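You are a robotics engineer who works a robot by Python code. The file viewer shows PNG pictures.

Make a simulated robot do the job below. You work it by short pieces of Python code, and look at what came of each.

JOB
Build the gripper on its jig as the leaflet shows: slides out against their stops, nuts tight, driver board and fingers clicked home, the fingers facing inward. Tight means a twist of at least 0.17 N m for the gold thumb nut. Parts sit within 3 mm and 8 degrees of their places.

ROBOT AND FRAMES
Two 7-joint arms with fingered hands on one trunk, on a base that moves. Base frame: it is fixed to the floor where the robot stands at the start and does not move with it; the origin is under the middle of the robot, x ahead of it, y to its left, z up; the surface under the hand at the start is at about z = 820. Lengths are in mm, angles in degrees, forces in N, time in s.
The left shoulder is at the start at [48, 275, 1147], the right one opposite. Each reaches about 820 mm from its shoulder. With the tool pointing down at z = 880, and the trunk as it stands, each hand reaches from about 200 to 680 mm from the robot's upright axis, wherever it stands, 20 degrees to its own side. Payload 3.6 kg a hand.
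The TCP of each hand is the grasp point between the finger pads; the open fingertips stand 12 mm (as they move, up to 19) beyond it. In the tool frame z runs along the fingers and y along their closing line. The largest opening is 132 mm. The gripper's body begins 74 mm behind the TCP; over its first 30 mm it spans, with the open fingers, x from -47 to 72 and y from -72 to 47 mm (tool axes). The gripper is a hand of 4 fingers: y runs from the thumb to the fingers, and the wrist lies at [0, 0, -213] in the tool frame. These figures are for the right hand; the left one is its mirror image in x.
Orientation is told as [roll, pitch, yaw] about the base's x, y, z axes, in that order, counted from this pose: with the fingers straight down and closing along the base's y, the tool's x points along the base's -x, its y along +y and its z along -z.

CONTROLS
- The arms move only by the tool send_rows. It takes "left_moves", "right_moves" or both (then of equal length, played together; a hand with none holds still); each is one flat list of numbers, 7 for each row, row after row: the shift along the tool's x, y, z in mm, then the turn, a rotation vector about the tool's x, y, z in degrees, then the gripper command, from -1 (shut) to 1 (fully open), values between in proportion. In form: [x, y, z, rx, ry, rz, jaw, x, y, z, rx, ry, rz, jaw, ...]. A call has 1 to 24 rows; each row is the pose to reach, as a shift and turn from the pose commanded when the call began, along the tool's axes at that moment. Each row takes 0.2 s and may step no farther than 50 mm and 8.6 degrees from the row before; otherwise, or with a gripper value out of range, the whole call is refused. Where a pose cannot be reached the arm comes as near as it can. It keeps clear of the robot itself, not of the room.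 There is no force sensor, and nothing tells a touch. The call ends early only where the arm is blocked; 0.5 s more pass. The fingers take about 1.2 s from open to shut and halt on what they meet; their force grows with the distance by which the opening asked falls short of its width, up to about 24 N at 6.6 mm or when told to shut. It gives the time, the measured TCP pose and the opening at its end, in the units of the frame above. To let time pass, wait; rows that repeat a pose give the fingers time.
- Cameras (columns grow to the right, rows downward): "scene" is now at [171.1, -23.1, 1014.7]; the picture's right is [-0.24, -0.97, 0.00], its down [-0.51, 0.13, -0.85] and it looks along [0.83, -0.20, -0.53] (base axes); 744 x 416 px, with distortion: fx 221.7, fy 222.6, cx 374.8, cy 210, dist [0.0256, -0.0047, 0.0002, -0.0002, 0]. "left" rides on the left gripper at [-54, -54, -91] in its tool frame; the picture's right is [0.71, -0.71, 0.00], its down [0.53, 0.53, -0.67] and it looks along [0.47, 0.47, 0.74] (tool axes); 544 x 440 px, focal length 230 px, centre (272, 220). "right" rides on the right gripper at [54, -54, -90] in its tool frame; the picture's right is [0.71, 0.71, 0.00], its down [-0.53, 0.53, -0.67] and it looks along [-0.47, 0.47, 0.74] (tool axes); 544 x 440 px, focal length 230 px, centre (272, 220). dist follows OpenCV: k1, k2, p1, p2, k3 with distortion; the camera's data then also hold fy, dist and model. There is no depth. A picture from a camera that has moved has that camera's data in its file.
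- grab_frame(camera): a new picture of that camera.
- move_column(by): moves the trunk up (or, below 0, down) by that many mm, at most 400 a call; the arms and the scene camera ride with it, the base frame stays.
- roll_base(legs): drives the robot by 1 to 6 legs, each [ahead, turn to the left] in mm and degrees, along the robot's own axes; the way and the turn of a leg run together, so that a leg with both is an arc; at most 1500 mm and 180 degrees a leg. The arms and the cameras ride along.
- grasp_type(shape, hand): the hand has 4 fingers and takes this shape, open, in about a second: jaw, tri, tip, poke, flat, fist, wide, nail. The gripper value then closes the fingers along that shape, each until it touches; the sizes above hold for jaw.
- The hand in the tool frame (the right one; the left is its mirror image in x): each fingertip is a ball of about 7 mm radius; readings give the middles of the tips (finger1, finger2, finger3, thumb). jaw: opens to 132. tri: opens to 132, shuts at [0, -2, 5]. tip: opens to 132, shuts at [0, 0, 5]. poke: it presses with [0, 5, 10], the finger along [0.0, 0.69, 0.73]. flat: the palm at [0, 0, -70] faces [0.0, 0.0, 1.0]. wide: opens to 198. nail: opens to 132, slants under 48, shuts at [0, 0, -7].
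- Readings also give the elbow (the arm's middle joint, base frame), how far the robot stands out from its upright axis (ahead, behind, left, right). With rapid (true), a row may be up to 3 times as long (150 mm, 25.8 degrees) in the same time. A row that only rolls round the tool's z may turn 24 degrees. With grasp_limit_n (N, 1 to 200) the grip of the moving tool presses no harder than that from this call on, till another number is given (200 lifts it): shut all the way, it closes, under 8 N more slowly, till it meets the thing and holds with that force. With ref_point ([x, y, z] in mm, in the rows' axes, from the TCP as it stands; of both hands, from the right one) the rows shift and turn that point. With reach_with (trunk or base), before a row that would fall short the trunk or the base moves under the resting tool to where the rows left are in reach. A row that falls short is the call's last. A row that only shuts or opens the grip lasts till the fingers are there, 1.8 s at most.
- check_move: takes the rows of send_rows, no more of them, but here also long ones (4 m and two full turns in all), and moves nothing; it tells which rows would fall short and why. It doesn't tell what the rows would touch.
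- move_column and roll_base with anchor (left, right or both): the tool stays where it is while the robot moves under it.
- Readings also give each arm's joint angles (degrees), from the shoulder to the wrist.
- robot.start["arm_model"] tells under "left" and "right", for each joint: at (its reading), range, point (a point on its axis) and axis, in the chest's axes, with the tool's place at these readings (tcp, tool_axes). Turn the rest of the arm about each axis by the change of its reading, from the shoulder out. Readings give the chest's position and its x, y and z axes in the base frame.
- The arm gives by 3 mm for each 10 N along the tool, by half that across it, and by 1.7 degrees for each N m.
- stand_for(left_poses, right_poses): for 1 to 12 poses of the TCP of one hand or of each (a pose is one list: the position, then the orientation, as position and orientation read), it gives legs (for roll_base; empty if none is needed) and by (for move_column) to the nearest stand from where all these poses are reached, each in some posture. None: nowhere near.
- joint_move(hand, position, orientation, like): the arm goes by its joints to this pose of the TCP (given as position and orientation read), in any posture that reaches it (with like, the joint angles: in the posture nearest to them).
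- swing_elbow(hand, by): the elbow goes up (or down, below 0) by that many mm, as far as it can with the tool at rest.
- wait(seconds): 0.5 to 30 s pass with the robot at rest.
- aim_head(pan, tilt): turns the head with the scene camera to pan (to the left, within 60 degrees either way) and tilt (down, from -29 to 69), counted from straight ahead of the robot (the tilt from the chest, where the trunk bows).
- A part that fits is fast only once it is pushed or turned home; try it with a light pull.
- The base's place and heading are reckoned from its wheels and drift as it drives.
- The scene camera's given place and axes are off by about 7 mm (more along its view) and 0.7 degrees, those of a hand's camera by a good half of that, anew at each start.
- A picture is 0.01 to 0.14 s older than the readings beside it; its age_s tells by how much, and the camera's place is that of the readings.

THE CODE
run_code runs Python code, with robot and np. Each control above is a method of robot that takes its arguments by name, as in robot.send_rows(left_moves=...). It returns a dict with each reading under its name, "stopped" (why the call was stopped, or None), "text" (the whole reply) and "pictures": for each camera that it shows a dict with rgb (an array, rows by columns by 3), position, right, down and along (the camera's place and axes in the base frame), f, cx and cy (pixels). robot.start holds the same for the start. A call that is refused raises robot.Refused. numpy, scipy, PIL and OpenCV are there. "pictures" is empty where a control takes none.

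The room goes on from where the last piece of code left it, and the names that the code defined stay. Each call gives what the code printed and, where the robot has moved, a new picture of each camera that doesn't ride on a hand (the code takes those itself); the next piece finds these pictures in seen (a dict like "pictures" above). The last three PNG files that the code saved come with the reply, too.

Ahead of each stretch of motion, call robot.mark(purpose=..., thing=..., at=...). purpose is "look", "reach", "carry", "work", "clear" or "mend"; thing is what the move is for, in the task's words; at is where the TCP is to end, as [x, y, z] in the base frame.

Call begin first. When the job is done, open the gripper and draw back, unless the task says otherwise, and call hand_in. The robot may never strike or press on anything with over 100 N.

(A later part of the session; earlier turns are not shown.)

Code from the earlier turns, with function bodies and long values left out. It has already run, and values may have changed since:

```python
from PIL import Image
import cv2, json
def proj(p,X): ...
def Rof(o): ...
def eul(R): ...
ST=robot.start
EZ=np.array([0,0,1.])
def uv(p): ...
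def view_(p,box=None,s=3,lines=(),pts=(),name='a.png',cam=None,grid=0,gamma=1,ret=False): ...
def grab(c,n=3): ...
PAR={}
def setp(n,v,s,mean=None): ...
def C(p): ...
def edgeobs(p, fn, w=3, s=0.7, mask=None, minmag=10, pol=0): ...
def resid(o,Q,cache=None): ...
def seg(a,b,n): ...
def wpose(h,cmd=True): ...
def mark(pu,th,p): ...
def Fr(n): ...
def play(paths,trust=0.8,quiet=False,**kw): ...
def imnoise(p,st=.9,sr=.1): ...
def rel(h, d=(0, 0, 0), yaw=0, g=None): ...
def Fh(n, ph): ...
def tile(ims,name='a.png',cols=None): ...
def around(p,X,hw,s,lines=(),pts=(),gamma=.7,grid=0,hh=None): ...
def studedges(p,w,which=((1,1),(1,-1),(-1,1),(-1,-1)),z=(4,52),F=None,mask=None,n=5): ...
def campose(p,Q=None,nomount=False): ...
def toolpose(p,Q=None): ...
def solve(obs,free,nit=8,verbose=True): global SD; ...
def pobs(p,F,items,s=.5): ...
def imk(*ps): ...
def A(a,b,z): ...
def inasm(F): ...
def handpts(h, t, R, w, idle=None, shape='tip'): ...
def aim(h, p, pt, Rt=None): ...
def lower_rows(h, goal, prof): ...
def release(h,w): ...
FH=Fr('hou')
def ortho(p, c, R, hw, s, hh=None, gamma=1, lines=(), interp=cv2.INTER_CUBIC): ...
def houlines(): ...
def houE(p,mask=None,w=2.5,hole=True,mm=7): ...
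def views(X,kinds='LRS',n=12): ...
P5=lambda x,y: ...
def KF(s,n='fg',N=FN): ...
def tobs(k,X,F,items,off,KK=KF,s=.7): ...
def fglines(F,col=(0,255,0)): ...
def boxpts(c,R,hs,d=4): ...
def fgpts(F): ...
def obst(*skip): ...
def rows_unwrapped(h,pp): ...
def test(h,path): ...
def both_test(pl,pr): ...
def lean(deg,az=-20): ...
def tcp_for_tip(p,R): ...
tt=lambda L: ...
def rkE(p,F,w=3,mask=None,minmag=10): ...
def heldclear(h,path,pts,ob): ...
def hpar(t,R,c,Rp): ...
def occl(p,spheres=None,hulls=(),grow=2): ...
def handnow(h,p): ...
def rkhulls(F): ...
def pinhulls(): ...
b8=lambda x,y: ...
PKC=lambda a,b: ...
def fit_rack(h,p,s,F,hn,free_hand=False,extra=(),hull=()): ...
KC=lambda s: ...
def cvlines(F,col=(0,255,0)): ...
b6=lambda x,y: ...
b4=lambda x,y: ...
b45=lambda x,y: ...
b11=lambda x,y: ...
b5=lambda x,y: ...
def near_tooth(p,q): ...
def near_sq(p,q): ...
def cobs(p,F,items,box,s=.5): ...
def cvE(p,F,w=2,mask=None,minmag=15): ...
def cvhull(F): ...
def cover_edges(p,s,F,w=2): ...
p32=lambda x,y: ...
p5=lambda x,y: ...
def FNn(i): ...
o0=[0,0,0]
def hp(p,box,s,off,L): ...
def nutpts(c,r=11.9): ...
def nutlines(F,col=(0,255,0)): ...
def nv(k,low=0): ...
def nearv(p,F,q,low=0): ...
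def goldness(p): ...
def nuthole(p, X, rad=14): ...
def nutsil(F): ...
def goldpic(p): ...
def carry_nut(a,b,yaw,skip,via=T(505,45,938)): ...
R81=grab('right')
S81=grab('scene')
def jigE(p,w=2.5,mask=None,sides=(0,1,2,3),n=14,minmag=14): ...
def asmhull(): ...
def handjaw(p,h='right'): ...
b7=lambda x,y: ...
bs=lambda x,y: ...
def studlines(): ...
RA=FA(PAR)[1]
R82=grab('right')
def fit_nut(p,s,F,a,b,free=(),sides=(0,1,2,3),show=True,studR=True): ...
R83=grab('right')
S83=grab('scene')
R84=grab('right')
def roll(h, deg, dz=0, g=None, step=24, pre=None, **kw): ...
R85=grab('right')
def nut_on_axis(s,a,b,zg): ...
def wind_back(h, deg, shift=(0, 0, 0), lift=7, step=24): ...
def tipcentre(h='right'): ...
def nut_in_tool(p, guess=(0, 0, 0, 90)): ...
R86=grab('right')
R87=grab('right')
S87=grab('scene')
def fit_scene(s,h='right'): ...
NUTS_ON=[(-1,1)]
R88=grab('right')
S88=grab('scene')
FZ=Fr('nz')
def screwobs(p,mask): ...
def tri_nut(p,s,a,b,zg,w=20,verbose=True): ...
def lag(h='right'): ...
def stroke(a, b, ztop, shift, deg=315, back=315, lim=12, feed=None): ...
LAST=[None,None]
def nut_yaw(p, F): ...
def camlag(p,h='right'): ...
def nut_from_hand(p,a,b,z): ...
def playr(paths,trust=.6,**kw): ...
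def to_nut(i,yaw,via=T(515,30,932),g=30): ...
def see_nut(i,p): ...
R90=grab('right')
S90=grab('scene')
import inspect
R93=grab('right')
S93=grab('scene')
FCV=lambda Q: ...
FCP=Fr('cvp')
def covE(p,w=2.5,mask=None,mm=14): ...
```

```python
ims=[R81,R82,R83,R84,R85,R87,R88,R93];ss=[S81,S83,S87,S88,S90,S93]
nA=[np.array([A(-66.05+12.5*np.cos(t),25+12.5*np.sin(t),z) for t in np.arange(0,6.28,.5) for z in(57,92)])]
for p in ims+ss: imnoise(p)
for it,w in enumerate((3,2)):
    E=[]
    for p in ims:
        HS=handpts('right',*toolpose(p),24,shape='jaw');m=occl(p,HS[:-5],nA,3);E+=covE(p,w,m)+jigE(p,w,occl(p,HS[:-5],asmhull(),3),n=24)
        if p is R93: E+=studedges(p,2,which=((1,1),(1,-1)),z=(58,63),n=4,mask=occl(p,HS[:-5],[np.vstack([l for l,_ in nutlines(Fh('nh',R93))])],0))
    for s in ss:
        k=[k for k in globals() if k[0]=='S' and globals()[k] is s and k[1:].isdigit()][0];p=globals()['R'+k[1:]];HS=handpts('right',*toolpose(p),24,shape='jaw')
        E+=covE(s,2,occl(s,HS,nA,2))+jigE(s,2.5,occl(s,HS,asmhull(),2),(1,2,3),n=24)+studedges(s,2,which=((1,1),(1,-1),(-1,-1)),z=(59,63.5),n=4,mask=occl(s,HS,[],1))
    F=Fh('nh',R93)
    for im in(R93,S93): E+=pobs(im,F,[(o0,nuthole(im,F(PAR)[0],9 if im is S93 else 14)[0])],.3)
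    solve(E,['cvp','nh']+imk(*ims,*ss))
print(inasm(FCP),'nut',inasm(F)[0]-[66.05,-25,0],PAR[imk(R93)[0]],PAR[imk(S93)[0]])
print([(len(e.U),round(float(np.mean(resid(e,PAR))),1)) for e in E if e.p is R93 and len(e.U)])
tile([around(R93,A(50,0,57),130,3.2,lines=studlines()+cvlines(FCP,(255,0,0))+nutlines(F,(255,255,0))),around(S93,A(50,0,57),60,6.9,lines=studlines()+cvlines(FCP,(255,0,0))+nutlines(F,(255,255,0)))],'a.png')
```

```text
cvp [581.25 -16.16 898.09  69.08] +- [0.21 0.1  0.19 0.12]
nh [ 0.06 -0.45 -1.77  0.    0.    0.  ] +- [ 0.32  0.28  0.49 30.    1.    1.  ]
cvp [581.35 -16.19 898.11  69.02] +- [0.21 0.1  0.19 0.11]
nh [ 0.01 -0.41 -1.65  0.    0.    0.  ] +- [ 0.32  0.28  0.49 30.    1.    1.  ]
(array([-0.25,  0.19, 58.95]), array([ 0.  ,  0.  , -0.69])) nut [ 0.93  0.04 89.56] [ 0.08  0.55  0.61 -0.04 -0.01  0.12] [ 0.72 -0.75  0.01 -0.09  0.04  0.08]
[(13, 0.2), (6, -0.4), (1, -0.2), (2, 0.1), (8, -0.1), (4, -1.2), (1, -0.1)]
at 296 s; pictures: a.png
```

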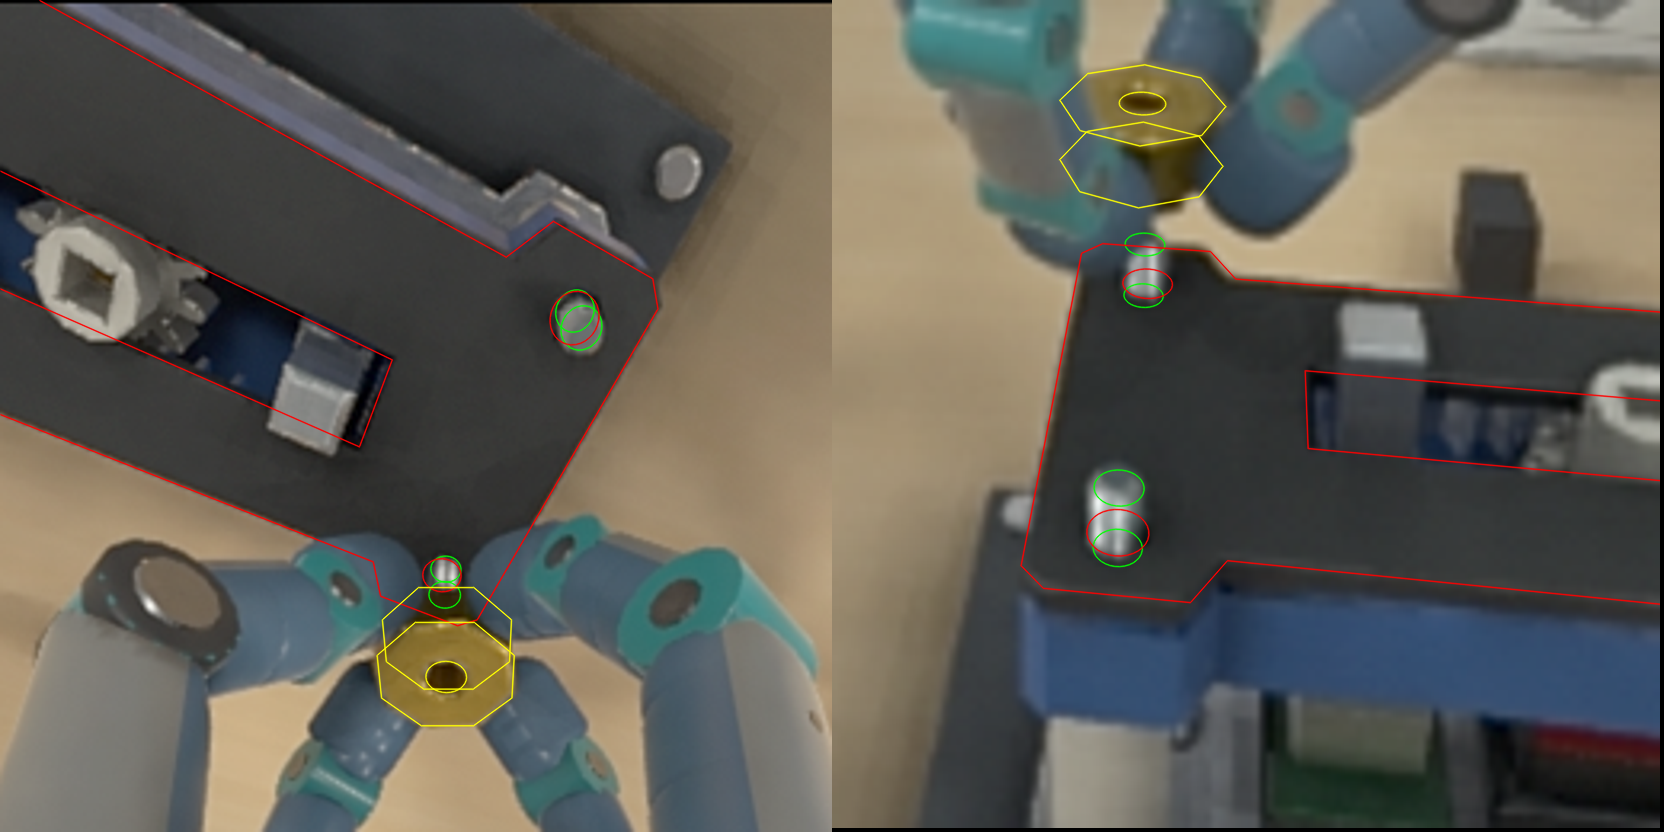

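```python
def nut_goal(p,a,b,z,F,off=(0,0)):
    t,R=toolpose(p);return aim('right',p,t+A(66.05*a+off[0],25*b+off[1],z)-F(PAR)[0])
def tri2(p,s,a,b,zg,w=20,sz=4,verbose=True):
    setp('nz',np.r_[A(66.05*a,25*b,zg),0],[1.5,1.5,sz,30]);HS=handpts('right',*toolpose(p),w,shape='jaw')
    nn=[np.array([A(66.05*aa+12.5*np.cos(t),25*bb+12.5*np.sin(t),z) for t in np.arange(0,6.28,.5) for z in(58,zt)]) for (aa,bb),zt in [(k,75) for k in NUTS_ON]+[((a,b),zg+1)]]
    for it,ww in enumerate((4,2.5,2)):
        E=jigE(p,ww,occl(p,HS[:-5],asmhull(),3),n=24)+jigE(s,2.5,occl(s,HS,asmhull(),2),(1,2,3),n=24)+covE(p,ww,occl(p,HS[:-5],nn,3))+covE(s,2.5,occl(s,HS,nn,2));k=0
        for im in(p,s):
            try:
                q=nuthole(im,FZ(PAR)[0],9 if im is s else 14)[0]
                if np.linalg.norm(q-proj(C(im),FZ(PAR)[0])[0])<(5 if im is s else 10): E+=pobs(im,FZ,[(o0,q)],.3);k+=1
            except Exception: pass
        solve(E,['nz']+imk(p,s),verbose=False)
    d=inasm(FZ)[0]-[66.05*a,25*b,0];t,R=toolpose(p)
    if verbose: print('nut',d.round(2),'sd',SD['nz'][:3].round(2),'in tool',(R.T@(FZ(PAR)[0]-t)).round(1),'holes',k,[sum(len(e.U) for e in E if e.p is i) for i in(p,s)],[PAR[k][:3].round(1).tolist() for k in imk(p,s)],[np.round(resid(x,PAR),1).tolist() for x in E[-2:]])
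    return d
goal=nut_goal(R93,1,-1,79.3,Fh('nh',R93),(.1,0))
pr=lower_rows('right',goal,[(1,6),(1,3.5),(1,1.5),(1,0)])
play({'right':pr},trust=0)
R94=grab('right');S94=grab('scene');imnoise(R94);imnoise(S94)
tri2(R94,S94,1,-1,79.5);print(ST['right_fingertips'],tipcentre())
tile([around(R94,A(66,-25,70),70,5.5,lines=studlines()+cvlines(FCP,(255,0,0))+nutlines(FZ,(255,255,0))),around(S94,A(66,-25,70),45,8.5,lines=studlines()+cvlines(FCP,(255,0,0))+nutlines(FZ,(255,255,0)))],'a.png')
```

```text
right t 296.8 uvz [577.4 249.1 918.5] eul [ -0.   -0.2 -41.1] err(uvz) cam [-0.3 -0.2  1.4] read [0.4 0.4 1.4] [-0.1 -0.1 -0.1] w 19.6 q [  87   15  -71   93  -96   92 -160]
nut [-1.08 -0.69 80.79] sd [0.68 0.23 0.69] in tool [-0.3 -0.1 -1.4] holes 2 [19, 50] [[0.3, -0.4, 0.1], [0.3, -0.7, 0.2]] [[0.0, 0.0], [0.0, 0.0]]
[[15.3, -0.2, 5.3], [0.1, 13.7, 4.1], [-14.9, -0.6, 5.1], [0.2, -15.4, 5.0]] [ 0.2  -0.85  0.  ]
at 297 s; pictures: scene, a.png
```

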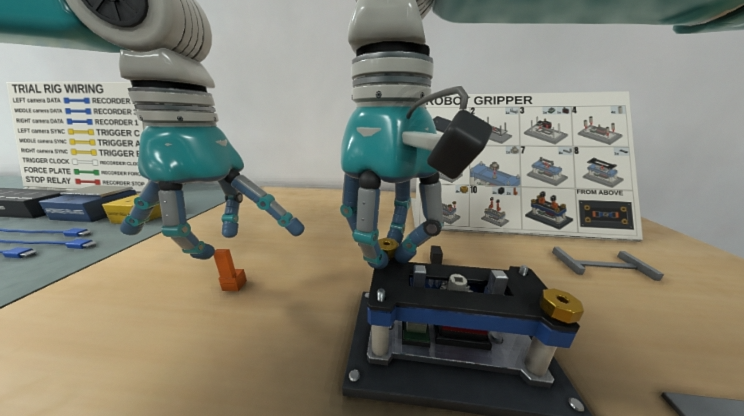

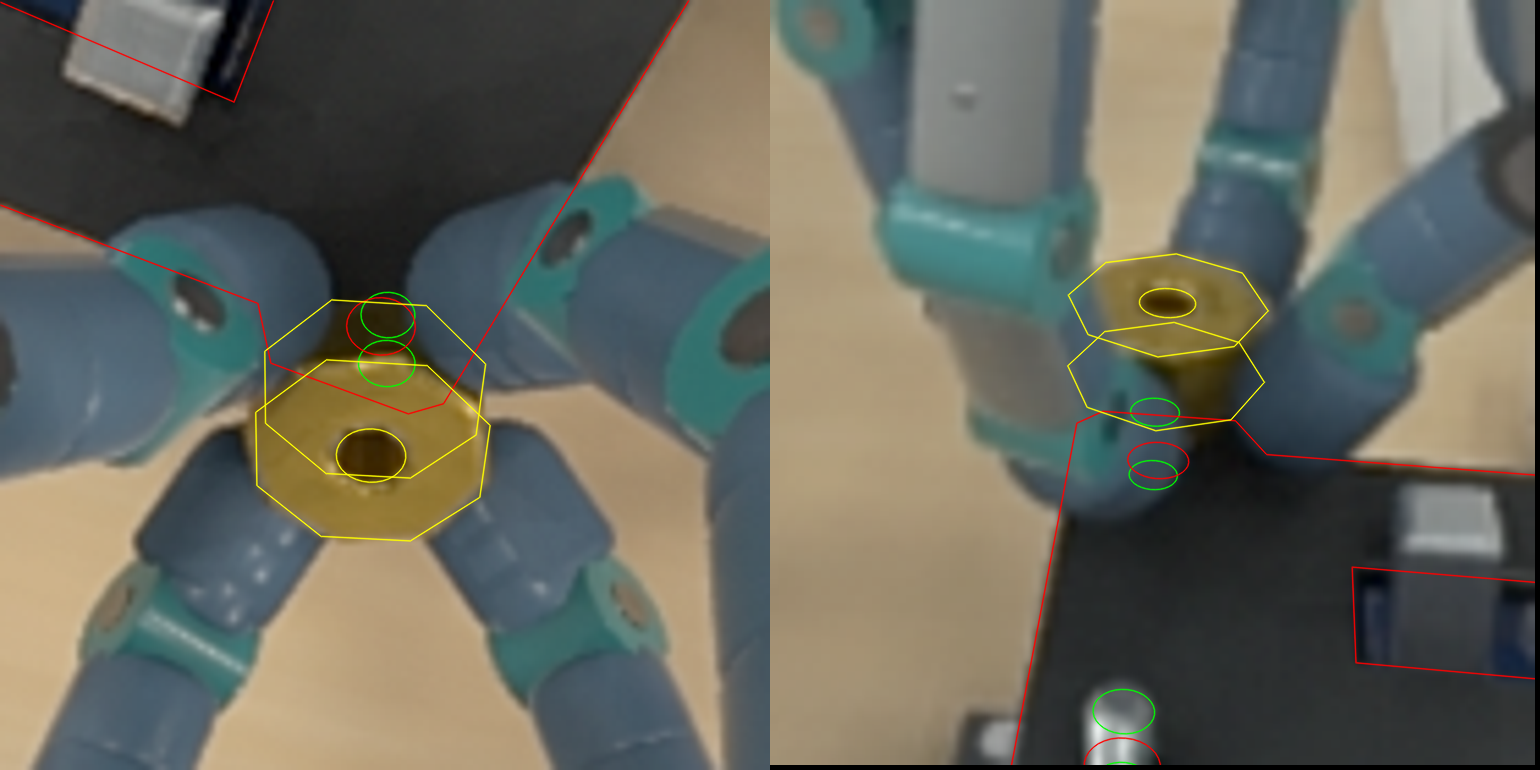

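```python
d=RA@np.array([.8,.45,0])
play({'right':[rel('right',d),rel('right',d+[0,0,-1.0])]},trust=0)
R95=grab('right');S95=grab('scene');imnoise(R95);imnoise(S95)
tri2(R95,S95,1,-1,79.5);print(ST['right_fingertips'],tipcentre())
tile([around(R95,A(66,-25,70),70,5.5,lines=studlines()+cvlines(FCP,(255,0,0))+nutlines(FZ,(255,255,0))),around(S95,A(66,-25,70),45,8.5,lines=studlines()+cvlines(FCP,(255,0,0))+nutlines(FZ,(255,255,0)))],'a.png')
```

```text
right t 297.6 uvz [577.2 250.3 916. ] eul [ -0.   -0.1 -41.1] err(uvz) cam [ 0.   0.1 -0. ] read [0.3 0.3 0.5] [-0.1 -0.  -0.1] w 19.4 q [  87   15  -71   93  -96   92 -160]
nut [-0.31 -0.43 78.73] sd [0.69 0.23 0.7 ] in tool [ 0.  -0.3 -1.6] holes 2 [17, 48] [[0.5, -0.7, 0.3], [0.3, -0.5, 0.3]] [[0.0, 0.0], [0.0, -0.0]]
[[15.3, -0.2, 5.3], [0.1, 13.7, 4.1], [-14.9, -0.6, 5.1], [0.2, -15.4, 5.0]] [ 0.2  -0.85  0.  ]
at 298 s; pictures: scene, a.png
```

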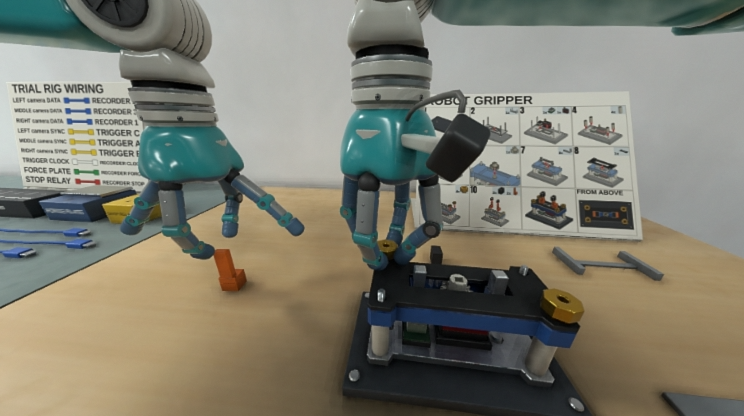

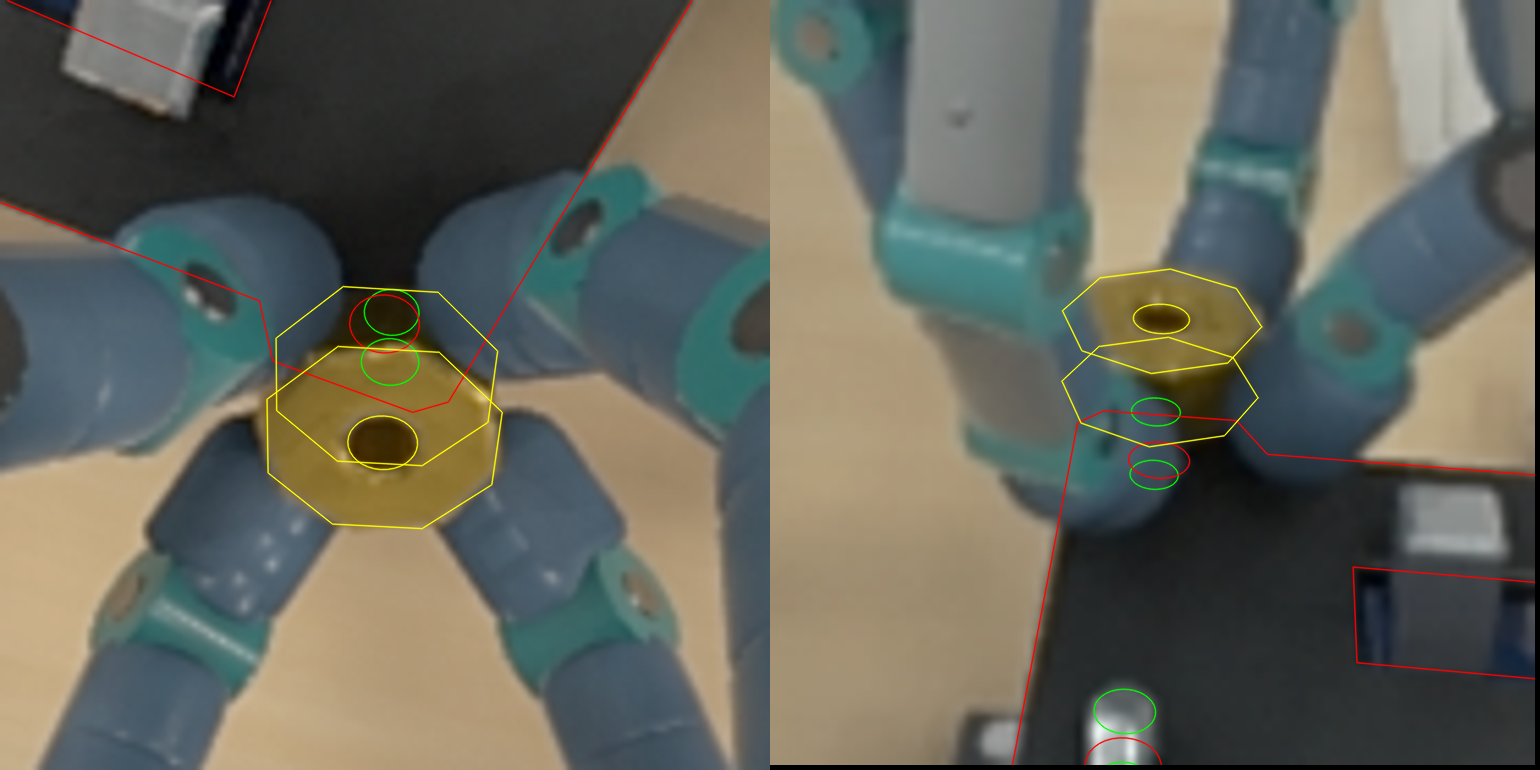

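```python
mark('work','gold thumb nut',A(66.05,-25,76))
roll('right',315,dz=1.7)
R96=grab('right');S96=grab('scene');imnoise(R96);imnoise(S96)
tri2(R96,S96,1,-1,78);print(lag(),tipcentre(),nut_yaw(R96,FZ),eul(wpose('right')[1]))
tile([around(R96,A(66,-25,70),70,5.5,lines=studlines()+cvlines(FCP,(255,0,0))+nutlines(FZ,(255,255,0))),around(S96,A(66,-25,70),45,8.5,lines=studlines()+cvlines(FCP,(255,0,0))+nutlines(FZ,(255,255,0)))],'a.png')
```

```text
t 300.9 err [0.4 0.5 0.1] [ 0.04  0.04 -0.02] w 19.3 q7 154.0 tips [[15.3, -0.2, 5.3], [0.1, 13.7, 4.1], [-14.9, -0.6, 5.1], [0.2, -15.4, 5.0]]
nut [ 0.1  -0.63 77.77] sd [0.52 0.32 0.52] in tool [ 0.3 -0.6 -2.3] holes 2 [4, 52] [[0.5, -0.5, -0.6], [0.4, -0.8, 0.2]] [[0.0, -0.0], [-0.0, -0.0]]
-0.02382015768844181 [ 0.2  -0.85  0.  ] (np.float64(11.766141862396122), np.float64(0.2453530388977482)) [-0.05 -0.04  3.99]
at 301 s; pictures: scene, a.png
```

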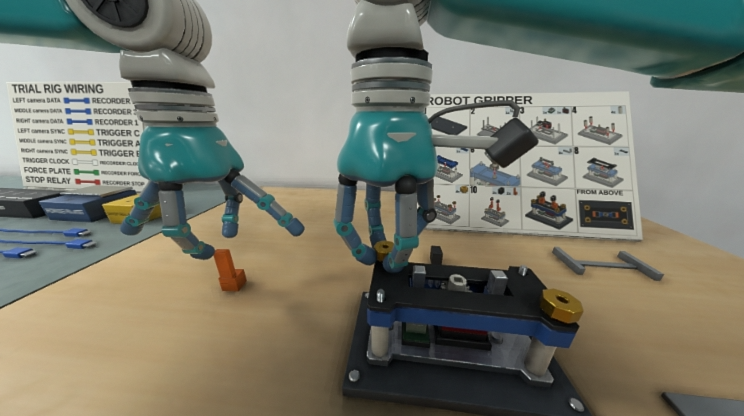

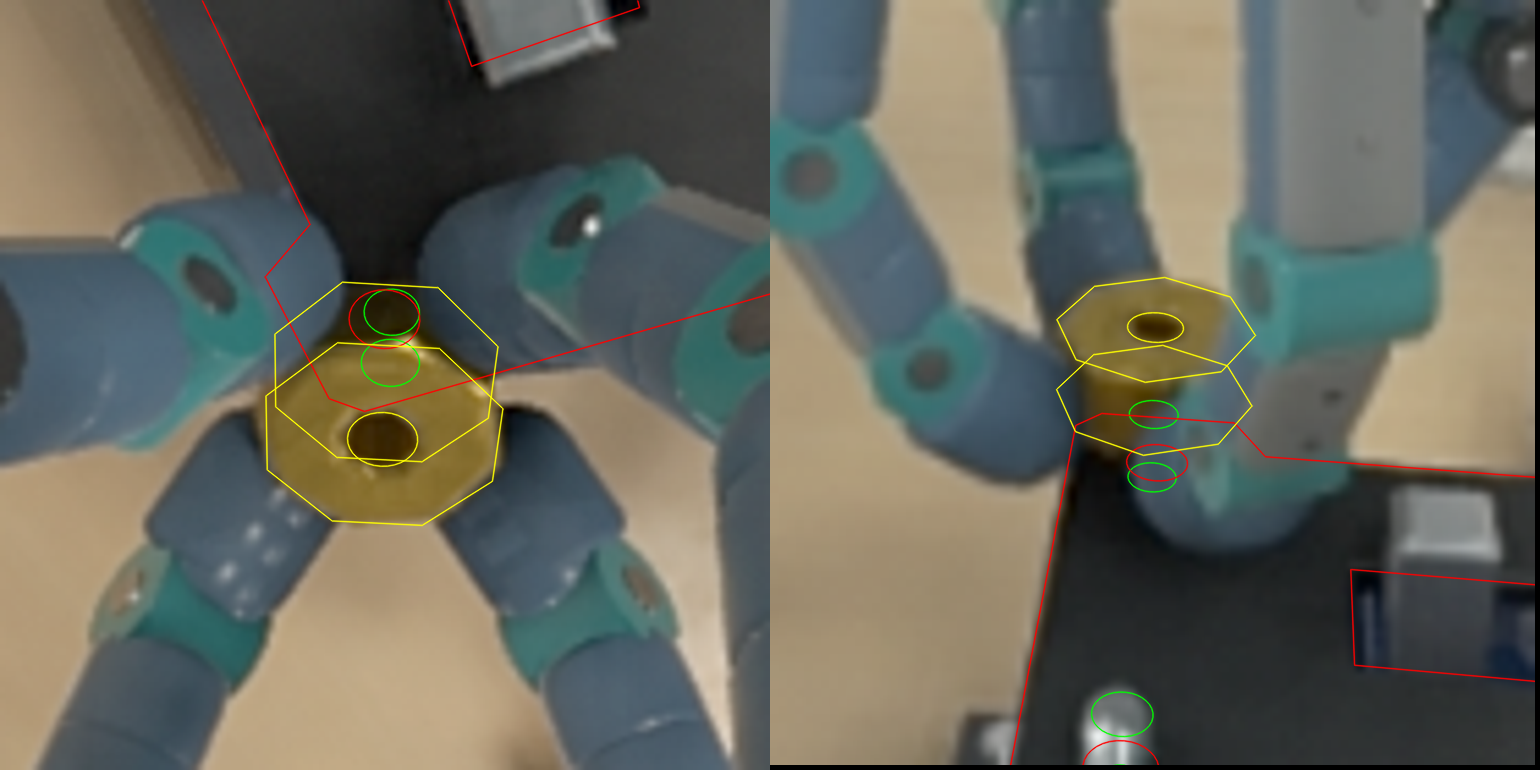

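```python
print(robot.start['arm_model']['right']['range'][6])
def stroke(a,b,ztop,shift,deg=315,back=315,lim=12,feed=None):
    sh=np.array(shift,float);sh[2]=A(0,0,ztop-.3)[2]-wpose('right')[0][2]
    wind_back('right',back,sh)
    play({'right':[rel('right',g=-1)]},trust=0,quiet=True,grasp_limit_n=lim);tc=tipcentre();d=wpose('right')[1]@tc;l0=lag()
    print('  grip',ST['right_grip_width'],tc.round(1))
    roll('right',deg,dz=deg/360 if feed is None else feed)
    p=grab('right');s=grab('scene');imnoise(p);imnoise(s);LAST[:]=[p,s]
    try: z=tri2(p,s,a,b,ztop-deg/360,18,sz=2)[2]
    except Exception as e: print('no fit',e);z=np.nan
    return d,z,lag()-l0
d0=Rof([0,0,319])@np.array([.1,-.55,0])
release('right',29)
r2=stroke(1,-1,78.0,d0,back=317,deg=315);print(r2,nut_yaw(LAST[0],FZ),eul(wpose('right')[1]))
```

```text
[-172.0, 172.0]
opened to 28.6 t 302.2
back t 305.4 err [ 0.9  0.6 -0.3] [ 0.06 -0.1   0.08] q7 -161.3
  grip 18.7 [0. 0. 0.]
t 309.8 err [ 1.8 -0.4  0.8] [0.22 0.26 0.08] w 18.7 q7 152.2 tips [[14.9, -0.2, 4.9], [-0.3, 14.0, 5.0], [-14.9, 0.5, 5.3], [0.1, -15.4, 5.2]]
nut [-0.2  -0.68 76.25] sd [0.4  0.31 0.48] in tool [ 0.3  0.1 -0.1] holes 2 [5, 53] [[1.0, -0.2, -0.1], [0.5, -0.4, 0.3]] [[0.0, 0.0], [0.0, -0.0]]
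(array([0., 0., 0.]), np.float64(76.2460164068907), np.float64(0.1996169780567521)) (np.float64(9.96893192682753), np.float64(0.3064979715231584)) [-0.05 -0.03  5.99]
at 310 s; pictures: scene
```

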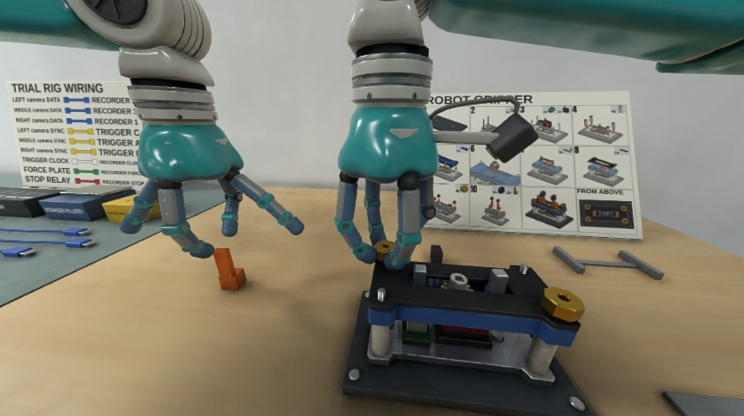

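```python
release('right',29)
r3=stroke(1,-1,77.0,[0,0,0],back=315,deg=322);print(r3,nut_yaw(LAST[0],FZ),eul(wpose('right')[1]))
if abs(r3[2])<.4:
    release('right',29)
    r4=stroke(1,-1,76.1,.6*r3[0],back=322,deg=325);print(r4,nut_yaw(LAST[0],FZ),eul(wpose('right')[1]))
p,s=LAST
tile([around(p,A(66,-25,70),70,5.5,lines=cvlines(FCP,(255,0,0))+nutlines(FZ,(255,255,0))),around(s,A(66,-25,70),45,8.5,lines=cvlines(FCP,(255,0,0))+nutlines(FZ,(255,255,0)))],'a.png')
```

```text
opened to 28.5 t 311.0
back t 314.2 err [-0.2  0.1  0.2] [-0.05  0.24  0.18] q7 -161.7
  grip 18.6 [-0.   0.6  0. ]
t 318.6 err [ 0.4  0.8 -1.1] [ 0.14  0.04 -0.22] w 18.7 q7 159.6 tips [[15.1, 0.1, 4.9], [0.0, 15.4, 5.3], [-15.2, -0.3, 4.7], [-0.3, -15.2, 3.9]]
nut [-0.33  1.93 76.81] sd [0.43 0.32 0.54] in tool [ 1.2 -0.6 -1.4] holes 2 [3, 51] [[-0.5, 0.4, -0.0], [0.4, -0.6, 0.1]] [[-0.1, 0.1], [0.0, 0.1]]
(array([ 0.39,  0.4 , -0.  ]), np.float64(76.81320278172188), np.float64(-0.10006815312636572)) (np.float64(1.824895347881565), np.float64(0.33128601719426976)) [-0.04 -0.04 -1.01]
opened to 28.6 t 319.8
back t 323.1 err [ 0.2  0.6 -0.7] [ 0.04  0.04 -0.02] q7 -161.4
  grip 19.7 [0.2 0.2 0. ]
t 327.6 err [ 1.3 -0.2 -0.2] [ 0.04  0.04 -0.02] w 19.4 q7 161.8 tips [[15.8, -0.8, 5.0], [-0.2, 15.0, 4.9], [-15.4, 0.6, 4.9], [0.3, -14.6, 4.2]]
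nut [ 0.46 -0.01 74.79] sd [0.37 0.31 0.53] in tool [ 1.2 -1.3 -1.6] holes 2 [14, 53] [[0.9, 0.5, -0.0], [0.4, -0.7, 0.3]] [[0.0, 0.1], [0.1, 0.1]]
(array([-0.03,  0.28, -0.  ]), np.float64(74.78657858700285), np.float64(0.19994963010802982)) (np.float64(40.206389791560625), np.float64(0.34970554440702195)) [-0.04 -0.04 -4.01]
at 328 s; pictures: scene, a.png
```

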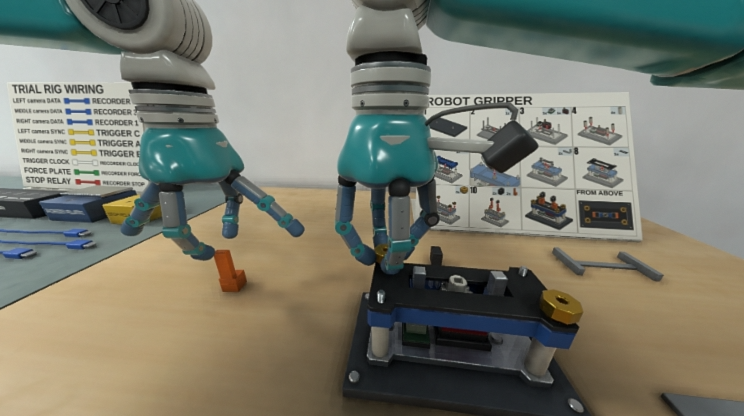

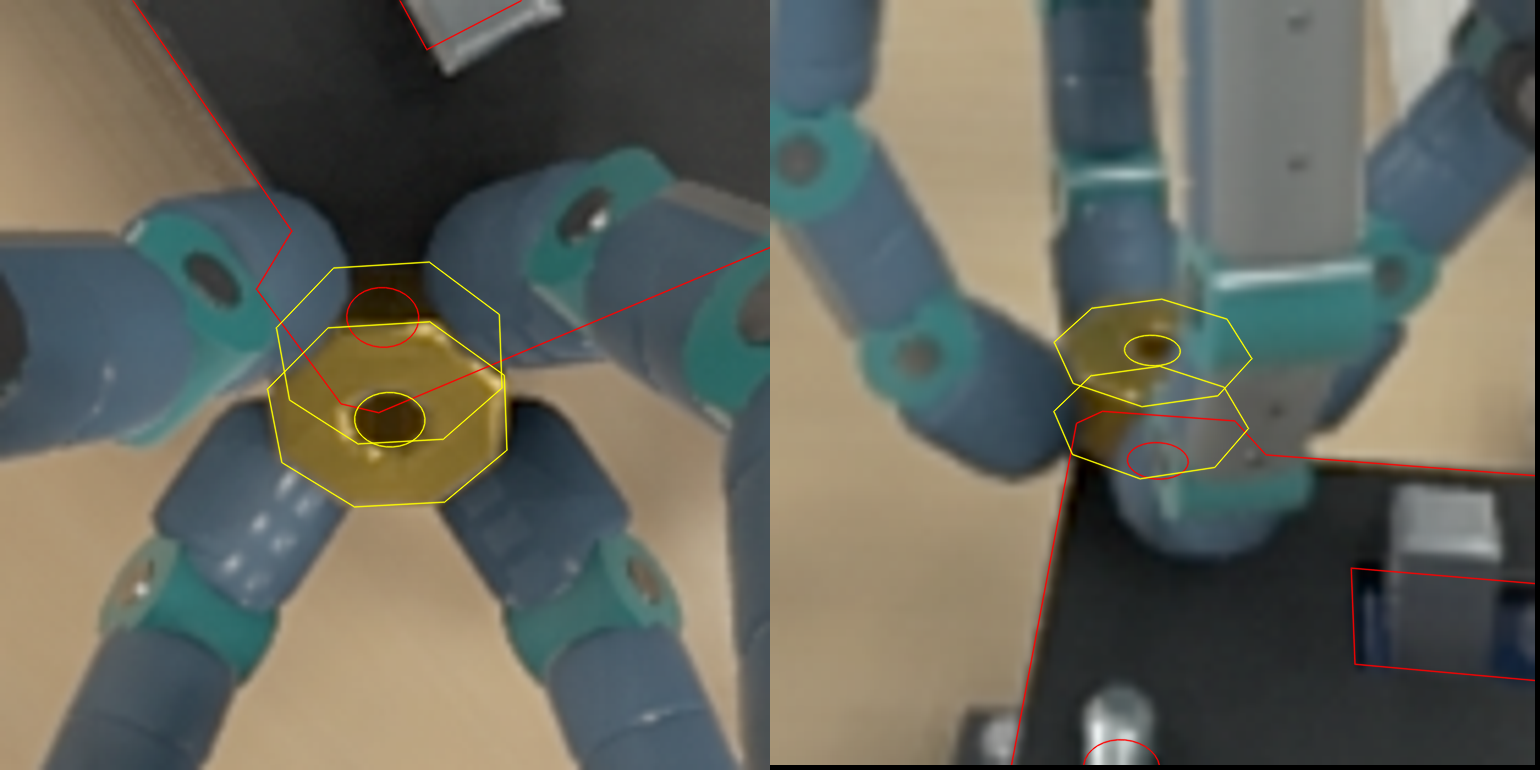

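```python
def slipnow(a,b,z):
    p=grab('right');imnoise(p);LAST[:]=[p,grab('scene')];imnoise(LAST[1]);fl,q=nut_from_hand(p,a,b,z);hy=eul(toolpose(p)[1])[2]
    return (fl-hy+22.5)%45-22.5,q,fl
def last_stroke(a,b,ztop,shift,back=315,parts=(120,65,65,60)):
    sh=np.array(shift,float);sh[2]=A(0,0,ztop-.3)[2]-wpose('right')[0][2]
    wind_back('right',back,sh)
    play({'right':[rel('right',g=-1)]},trust=0,quiet=True,grasp_limit_n=200);print('grip',ST['right_grip_width'],tipcentre().round(1),'lag',round(lag(),2));s0=slipnow(a,b,ztop);print(np.round(s0,1))
    for dg in parts:
        roll('right',dg,dz=.5*dg/360);s1=slipnow(a,b,ztop);print('  lag',round(lag(),2),'slip',np.round(s1,1))
        if lag()>.45 or abs((s1[0]-s0[0]+22.5)%45-22.5)>7: return True
    return False
release('right',29)
print(last_stroke(1,-1,75.2,.6*r4[0]))
p,s=LAST
tile([around(p,A(66,-25,70),70,5.5,lines=cvlines(FCP,(255,0,0))),around(s,A(66,-25,70),45,8.5,lines=cvlines(FCP,(255,0,0)))],'a.png')
```

```text
opened to 29.0 t 328.9
back t 332.2 err [1.2 0.  0.2] [ 0.1  -0.18 -0.12] q7 -151.2
grip 17.7 [-0.5  0.4  0. ] lag -0.12
[-0.9  0.3 40.1]
t 335.3 err [ 0.6  0.2 -0.4] [-0.07  0.12  0.08] w 18.3 q7 -32.1 tips [[14.8, -0.6, 5.5], [0.2, 14.9, 6.4], [-15.8, 0.1, 4.9], [0.0, -14.2, 4.5]]
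  lag 0.08 slip [ 0.4  0.3 11.4]
t 336.5 err [ 0.3 -0.2 -0.5] [-0.13  0.28  0.18] w 17.9 q7 32.7 tips [[12.3, 0.2, 3.3], [0.4, 11.2, 3.8], [-12.4, 0.1, 4.2], [-0.1, -11.7, 3.7]]
  lag 0.18 slip [-0.3  0.4 35.9]
t 337.7 err [-0.1  0.2 -0.2] [0.18 0.08 0.68] w 17.8 q7 97.0 tips [[12.3, 0.2, 3.3], [0.4, 11.2, 3.8], [-12.4, 0.1, 4.2], [-0.1, -11.7, 3.7]]
  lag 0.68 slip [-0.2  0.5 16.3]
True
at 338 s; pictures: scene, a.png
```

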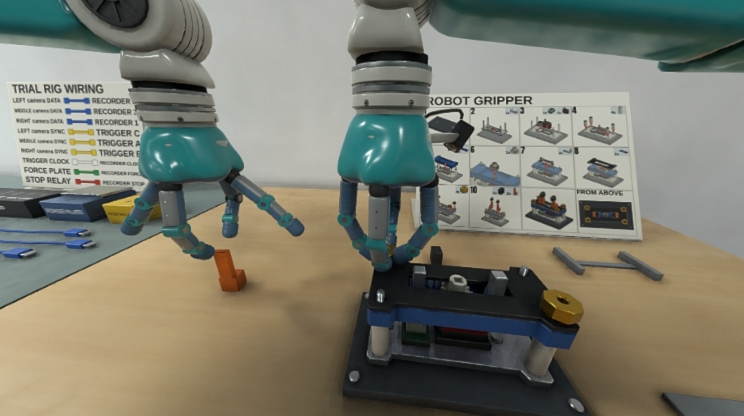

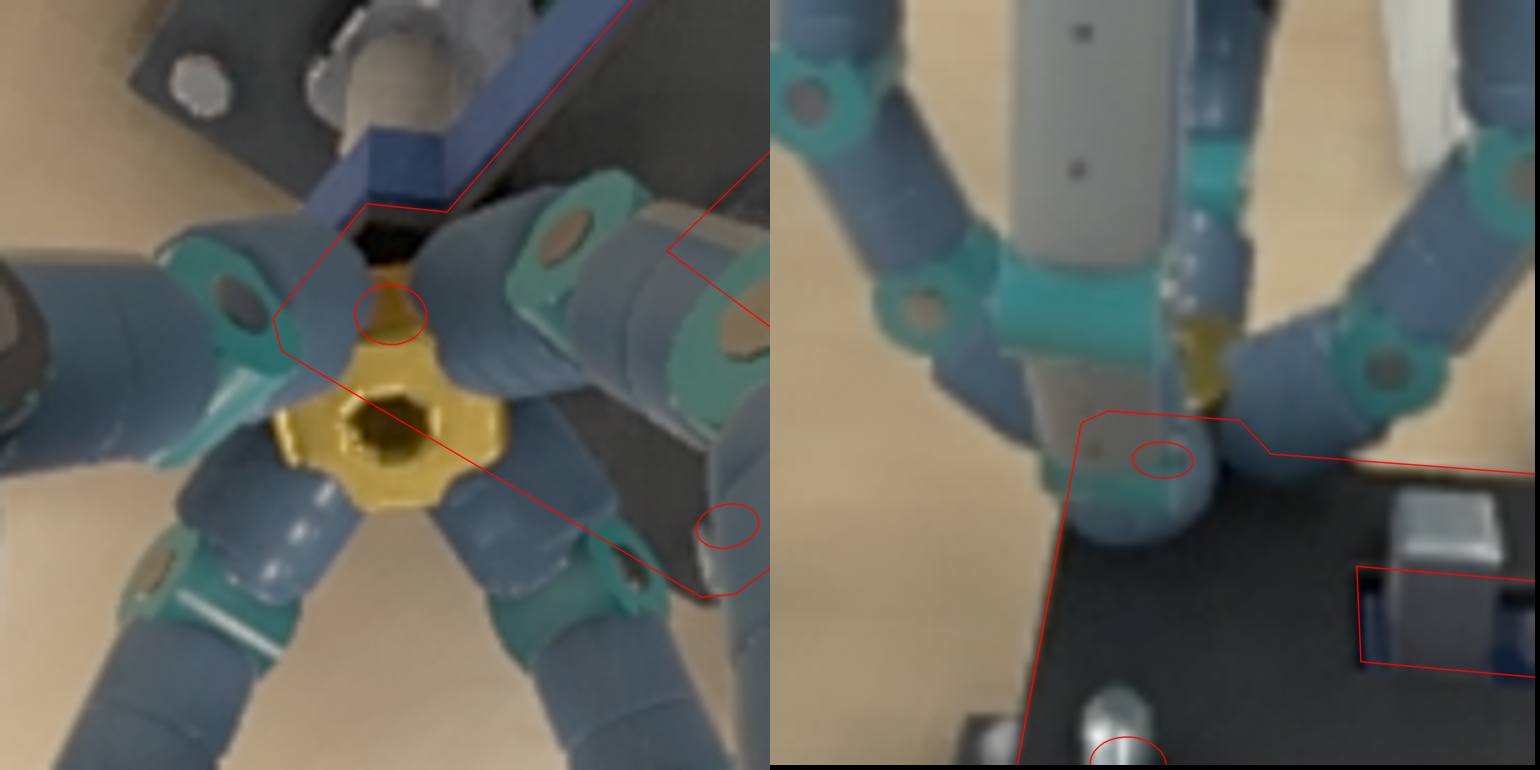

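```python
pA=LAST[0]
roll('right',12);s1=slipnow(1,-1,74.8);print(lag(),s1)
p,s=LAST
tile([around(pA,A(66,-25,74.8),40,9),around(p,A(66,-25,74.8),40,9)],'a.png')
```

```text
t 338.3 err [-0.   0.2 -0.2] [0.24 0.27 0.58] w 17.9 q7 108.7 tips [[12.3, 0.2, 3.3], [0.4, 11.2, 3.8], [-12.4, 0.1, 4.2], [-0.1, -11.7, 3.7]]
0.5761568183125927 (np.float64(0.7136580955757523), np.float64(0.4074958753166741), np.float64(5.252048388836403))
at 338 s; pictures: scene, a.png
```

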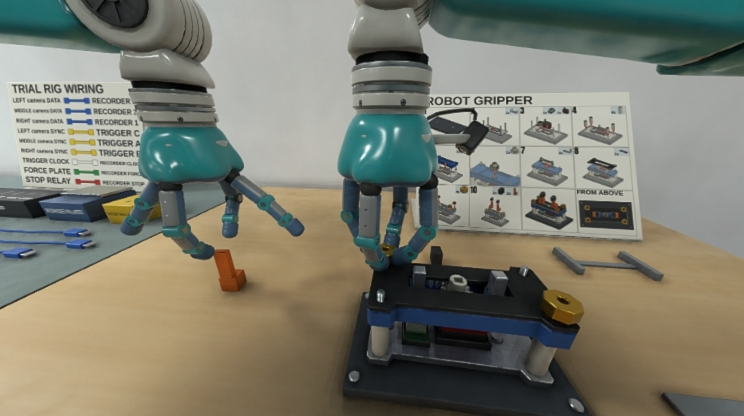

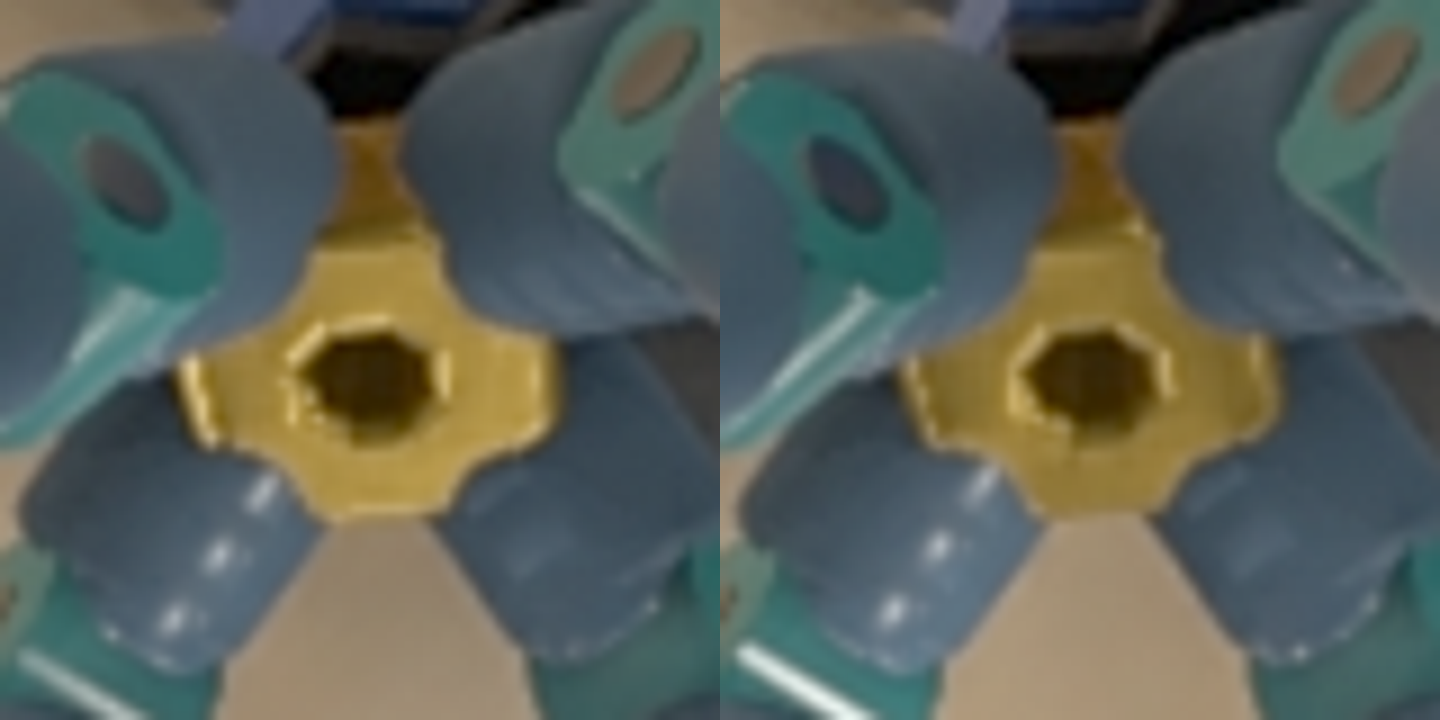

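```python
pA=LAST[0]
roll('right',20);s1=slipnow(1,-1,74.8);print(lag(),s1)
p,s=LAST
tile([around(pA,A(66,-25,74.8),40,9),around(p,A(66,-25,74.8),40,9)],'a.png')
```

```text
t 339.0 err [ 0.2  0.3 -0.3] [-0.14  0.16  0.48] w 17.9 q7 128.7 tips [[12.3, 0.2, 3.3], [0.4, 11.2, 3.8], [-12.4, 0.1, 4.2], [-0.1, -11.7, 3.7]]
0.47624329215579286 (np.float64(1.4409095184555412), np.float64(0.3685555291972691), np.float64(31.003769815974174))
at 339 s; pictures: scene, a.png
```

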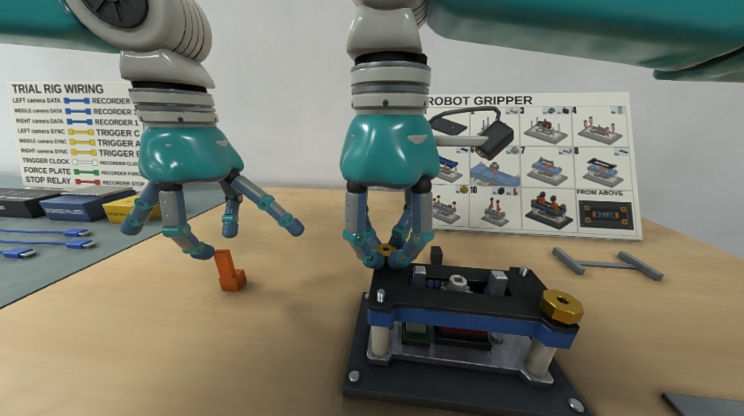

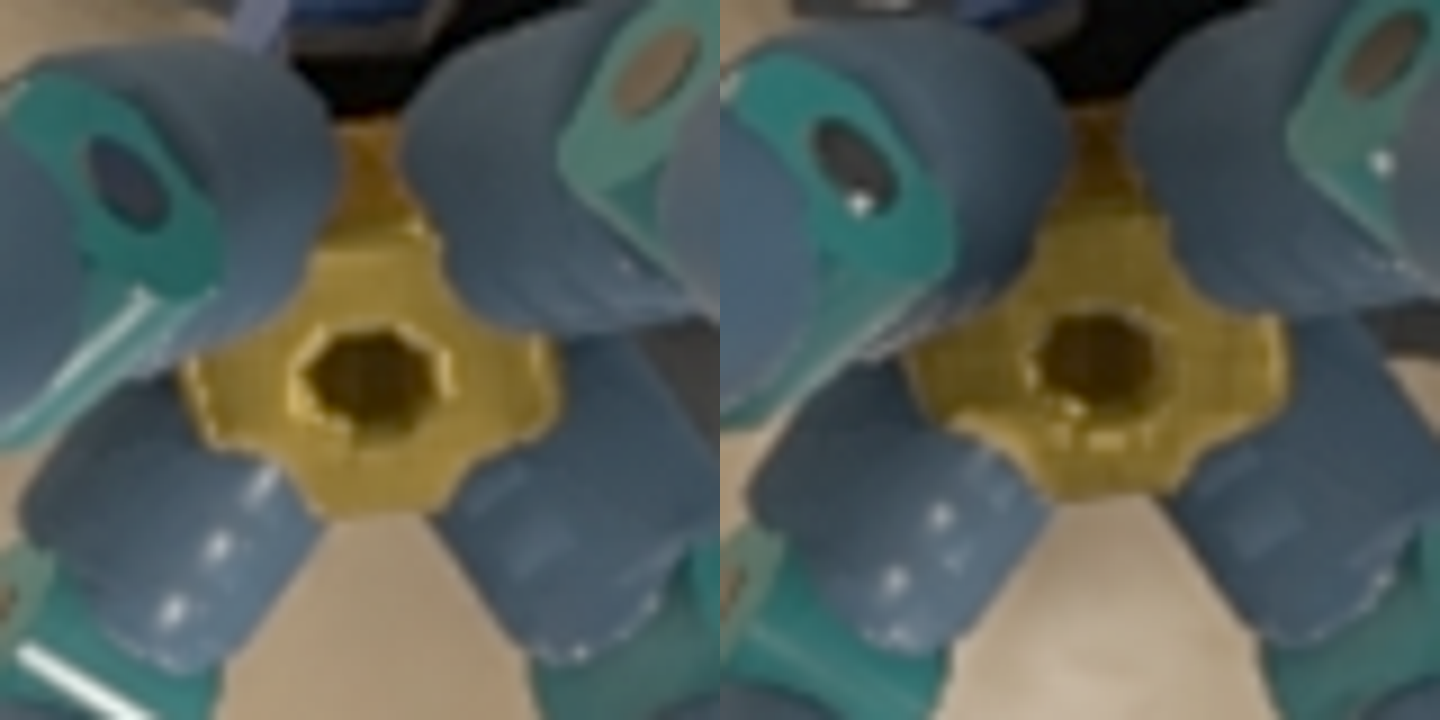

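```python
p,s=LAST;R97,S97=p,s
tri2(p,s,1,-1,74.8,12,sz=2)
for k in ['R84','R85','R86','R87','R88']:
    q=globals()[k];print(k,q['id'],q.get('t'),eul(toolpose(q)[1])[2].round(1),np.round(nut_from_hand(q,-1,1,75),1))
print([k for k in R88.keys()])
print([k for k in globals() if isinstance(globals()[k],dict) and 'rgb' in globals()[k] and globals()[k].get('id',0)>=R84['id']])
tile([around(globals()[k],A(-66,25,74.8),40,5.5) for k in['R86','R87','R88']]+[around(s,A(66,-25,66),25,8.8),around(s,A(-66,25,66),35,6.28)],'a.png')
```

```text
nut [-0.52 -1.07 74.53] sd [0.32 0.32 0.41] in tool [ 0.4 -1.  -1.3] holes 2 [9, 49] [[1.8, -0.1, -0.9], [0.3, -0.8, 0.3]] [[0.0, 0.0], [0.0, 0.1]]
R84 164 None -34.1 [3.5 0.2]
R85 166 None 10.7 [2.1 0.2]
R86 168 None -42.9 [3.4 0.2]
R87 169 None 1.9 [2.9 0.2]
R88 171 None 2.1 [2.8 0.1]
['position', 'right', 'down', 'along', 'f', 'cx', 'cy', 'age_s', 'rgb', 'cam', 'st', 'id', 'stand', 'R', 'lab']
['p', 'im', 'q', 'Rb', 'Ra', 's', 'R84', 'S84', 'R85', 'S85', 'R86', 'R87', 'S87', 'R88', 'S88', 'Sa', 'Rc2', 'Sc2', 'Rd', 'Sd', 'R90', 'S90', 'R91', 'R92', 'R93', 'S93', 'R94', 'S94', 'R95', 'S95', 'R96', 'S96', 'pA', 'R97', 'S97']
at 339 s; pictures: none, as the robot has not moved
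```

```python
L_=sorted([(globals()[k]['id'],k) for k in ['R84','R85','R86','R87','R88','Ra','Rb','Rc2','Rd','R96','pA','R97'] if globals()[k].get('cam')=='right'])
for i,k in L_:
    q=globals()[k];st=q['st'];ab=(-1,1) if i<R90['id'] else (1,-1)
    print(k,i,st['t'],'yaw',eul(toolpose(q)[1])[2].round(1),'read',st['right_orientation'] if 'right_orientation' in st else '','q7',st['right_joint angles'][6],'w',st['right_grip_width'],st['right_fingertips'][:2],np.round(nut_from_hand(q,*ab,75),1))
print(list(ST.keys()))
ims=[around(globals()[k],A(-66,25,74.8),40,5.5) for i,k in L_ if R86['id']<=i<R90['id']]
Image.fromarray(np.hstack([cv2.resize(x,(400,400)) for x in ims[-4:]])).save('b.png')
Image.fromarray(np.hstack([cv2.resize(x,(700,700)) for x in [around(S97,A(66,-25,66),25,14),around(S97,A(-66,25,66),35,10)]])).save('c.png')
```

```text
R84 164 239.6 yaw -34.1 read [0.2, -0.2, -33.9] q7 -161.7 w 18.5 [[15.2, 0.5, 4.8], [-0.2, 15.6, 5.0]] [3.5 0.2]
R85 166 243.3 yaw 10.7 read [0.1, -0.1, 10.9] q7 153.2 w 18.8 [[15.4, -0.7, 3.8], [-0.2, 15.6, 5.0]] [2.1 0.2]
R86 168 247.6 yaw -42.9 read [0.1, 0.1, -42.8] q7 -152.5 w 29.3 [[21.1, -0.9, 5.2], [-0.4, 20.4, 5.5]] [3.4 0.2]
R87 169 252.2 yaw 1.9 read [0.1, 0.0, 2.2] q7 161.6 w 17.7 [[15.4, 0.0, 5.5], [-0.1, 16.5, 5.0]] [2.9 0.2]
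R88 171 253.5 yaw 2.1 read [0.0, 0.1, 2.3] q7 161.4 w 27.7 [[20.0, -0.2, 5.0], [-0.1, 21.3, 5.2]] [2.8 0.1]
Ra 179 280.3 yaw 1.9 read [0.1, 0.0, 2.1] q7 162.1 w 28.7 [[19.8, 0.4, 5.4], [0.2, 19.8, 5.1]] [22.6  0.2]
Rb 181 282.5 yaw 67.9 read [0.0, 0.0, 68.2] q7 96.7 w 18.3 [[15.2, -0.3, 6.3], [0.1, 17.1, 6.2]] [22.   0.3]
Rc2 182 283.9 yaw 32.6 read [0.2, 0.0, 32.8] q7 131.7 w 18.3 [[12.0, -0.8, 3.4], [0.6, 13.4, 4.0]] [39.5  0.3]
Rd 184 286.0 yaw 32.0 read [0.3, -0.1, 32.2] q7 132.4 w 29.2 [[20.8, 0.0, 5.0], [0.2, 21.1, 4.9]] [42.6  0.2]
R96 196 300.9 yaw 3.9 read [0.0, 0.0, 4.2] q7 154.0 w 19.3 [[15.3, -0.2, 5.3], [0.1, 13.7, 4.1]] [11.2  0.3]
pA 212 338.3 yaw 49.5 read [0.3, 0.0, 49.8] q7 108.7 w 17.9 [[12.3, 0.2, 3.3], [0.4, 11.2, 3.8]] [5.3 0.4]
R97 214 339.0 yaw 29.6 read [-0.1, 0.2, 29.7] q7 128.7 w 17.9 [[12.3, 0.2, 3.3], [0.4, 11.2, 3.8]] [31.   0.4]
['stopped', 'text', 't', 'left_position', 'left_orientation', 'left_grip_width', 'left_shape', 'left_fingertips', 'left_joint angles', 'left_elbow', 'right_position', 'right_orientation', 'right_grip_width', 'right_shape', 'right_fingertips', 'right_joint angles', 'right_elbow', "right joints allow a turn about the tool's z of", 'trunk travel left (down, up)', 'robot x, y, heading', 'stands out', 'chest position', 'chest axes', 'head pan, tilt', 'pictures']
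at 339 s; pictures: b.png, c.png
```

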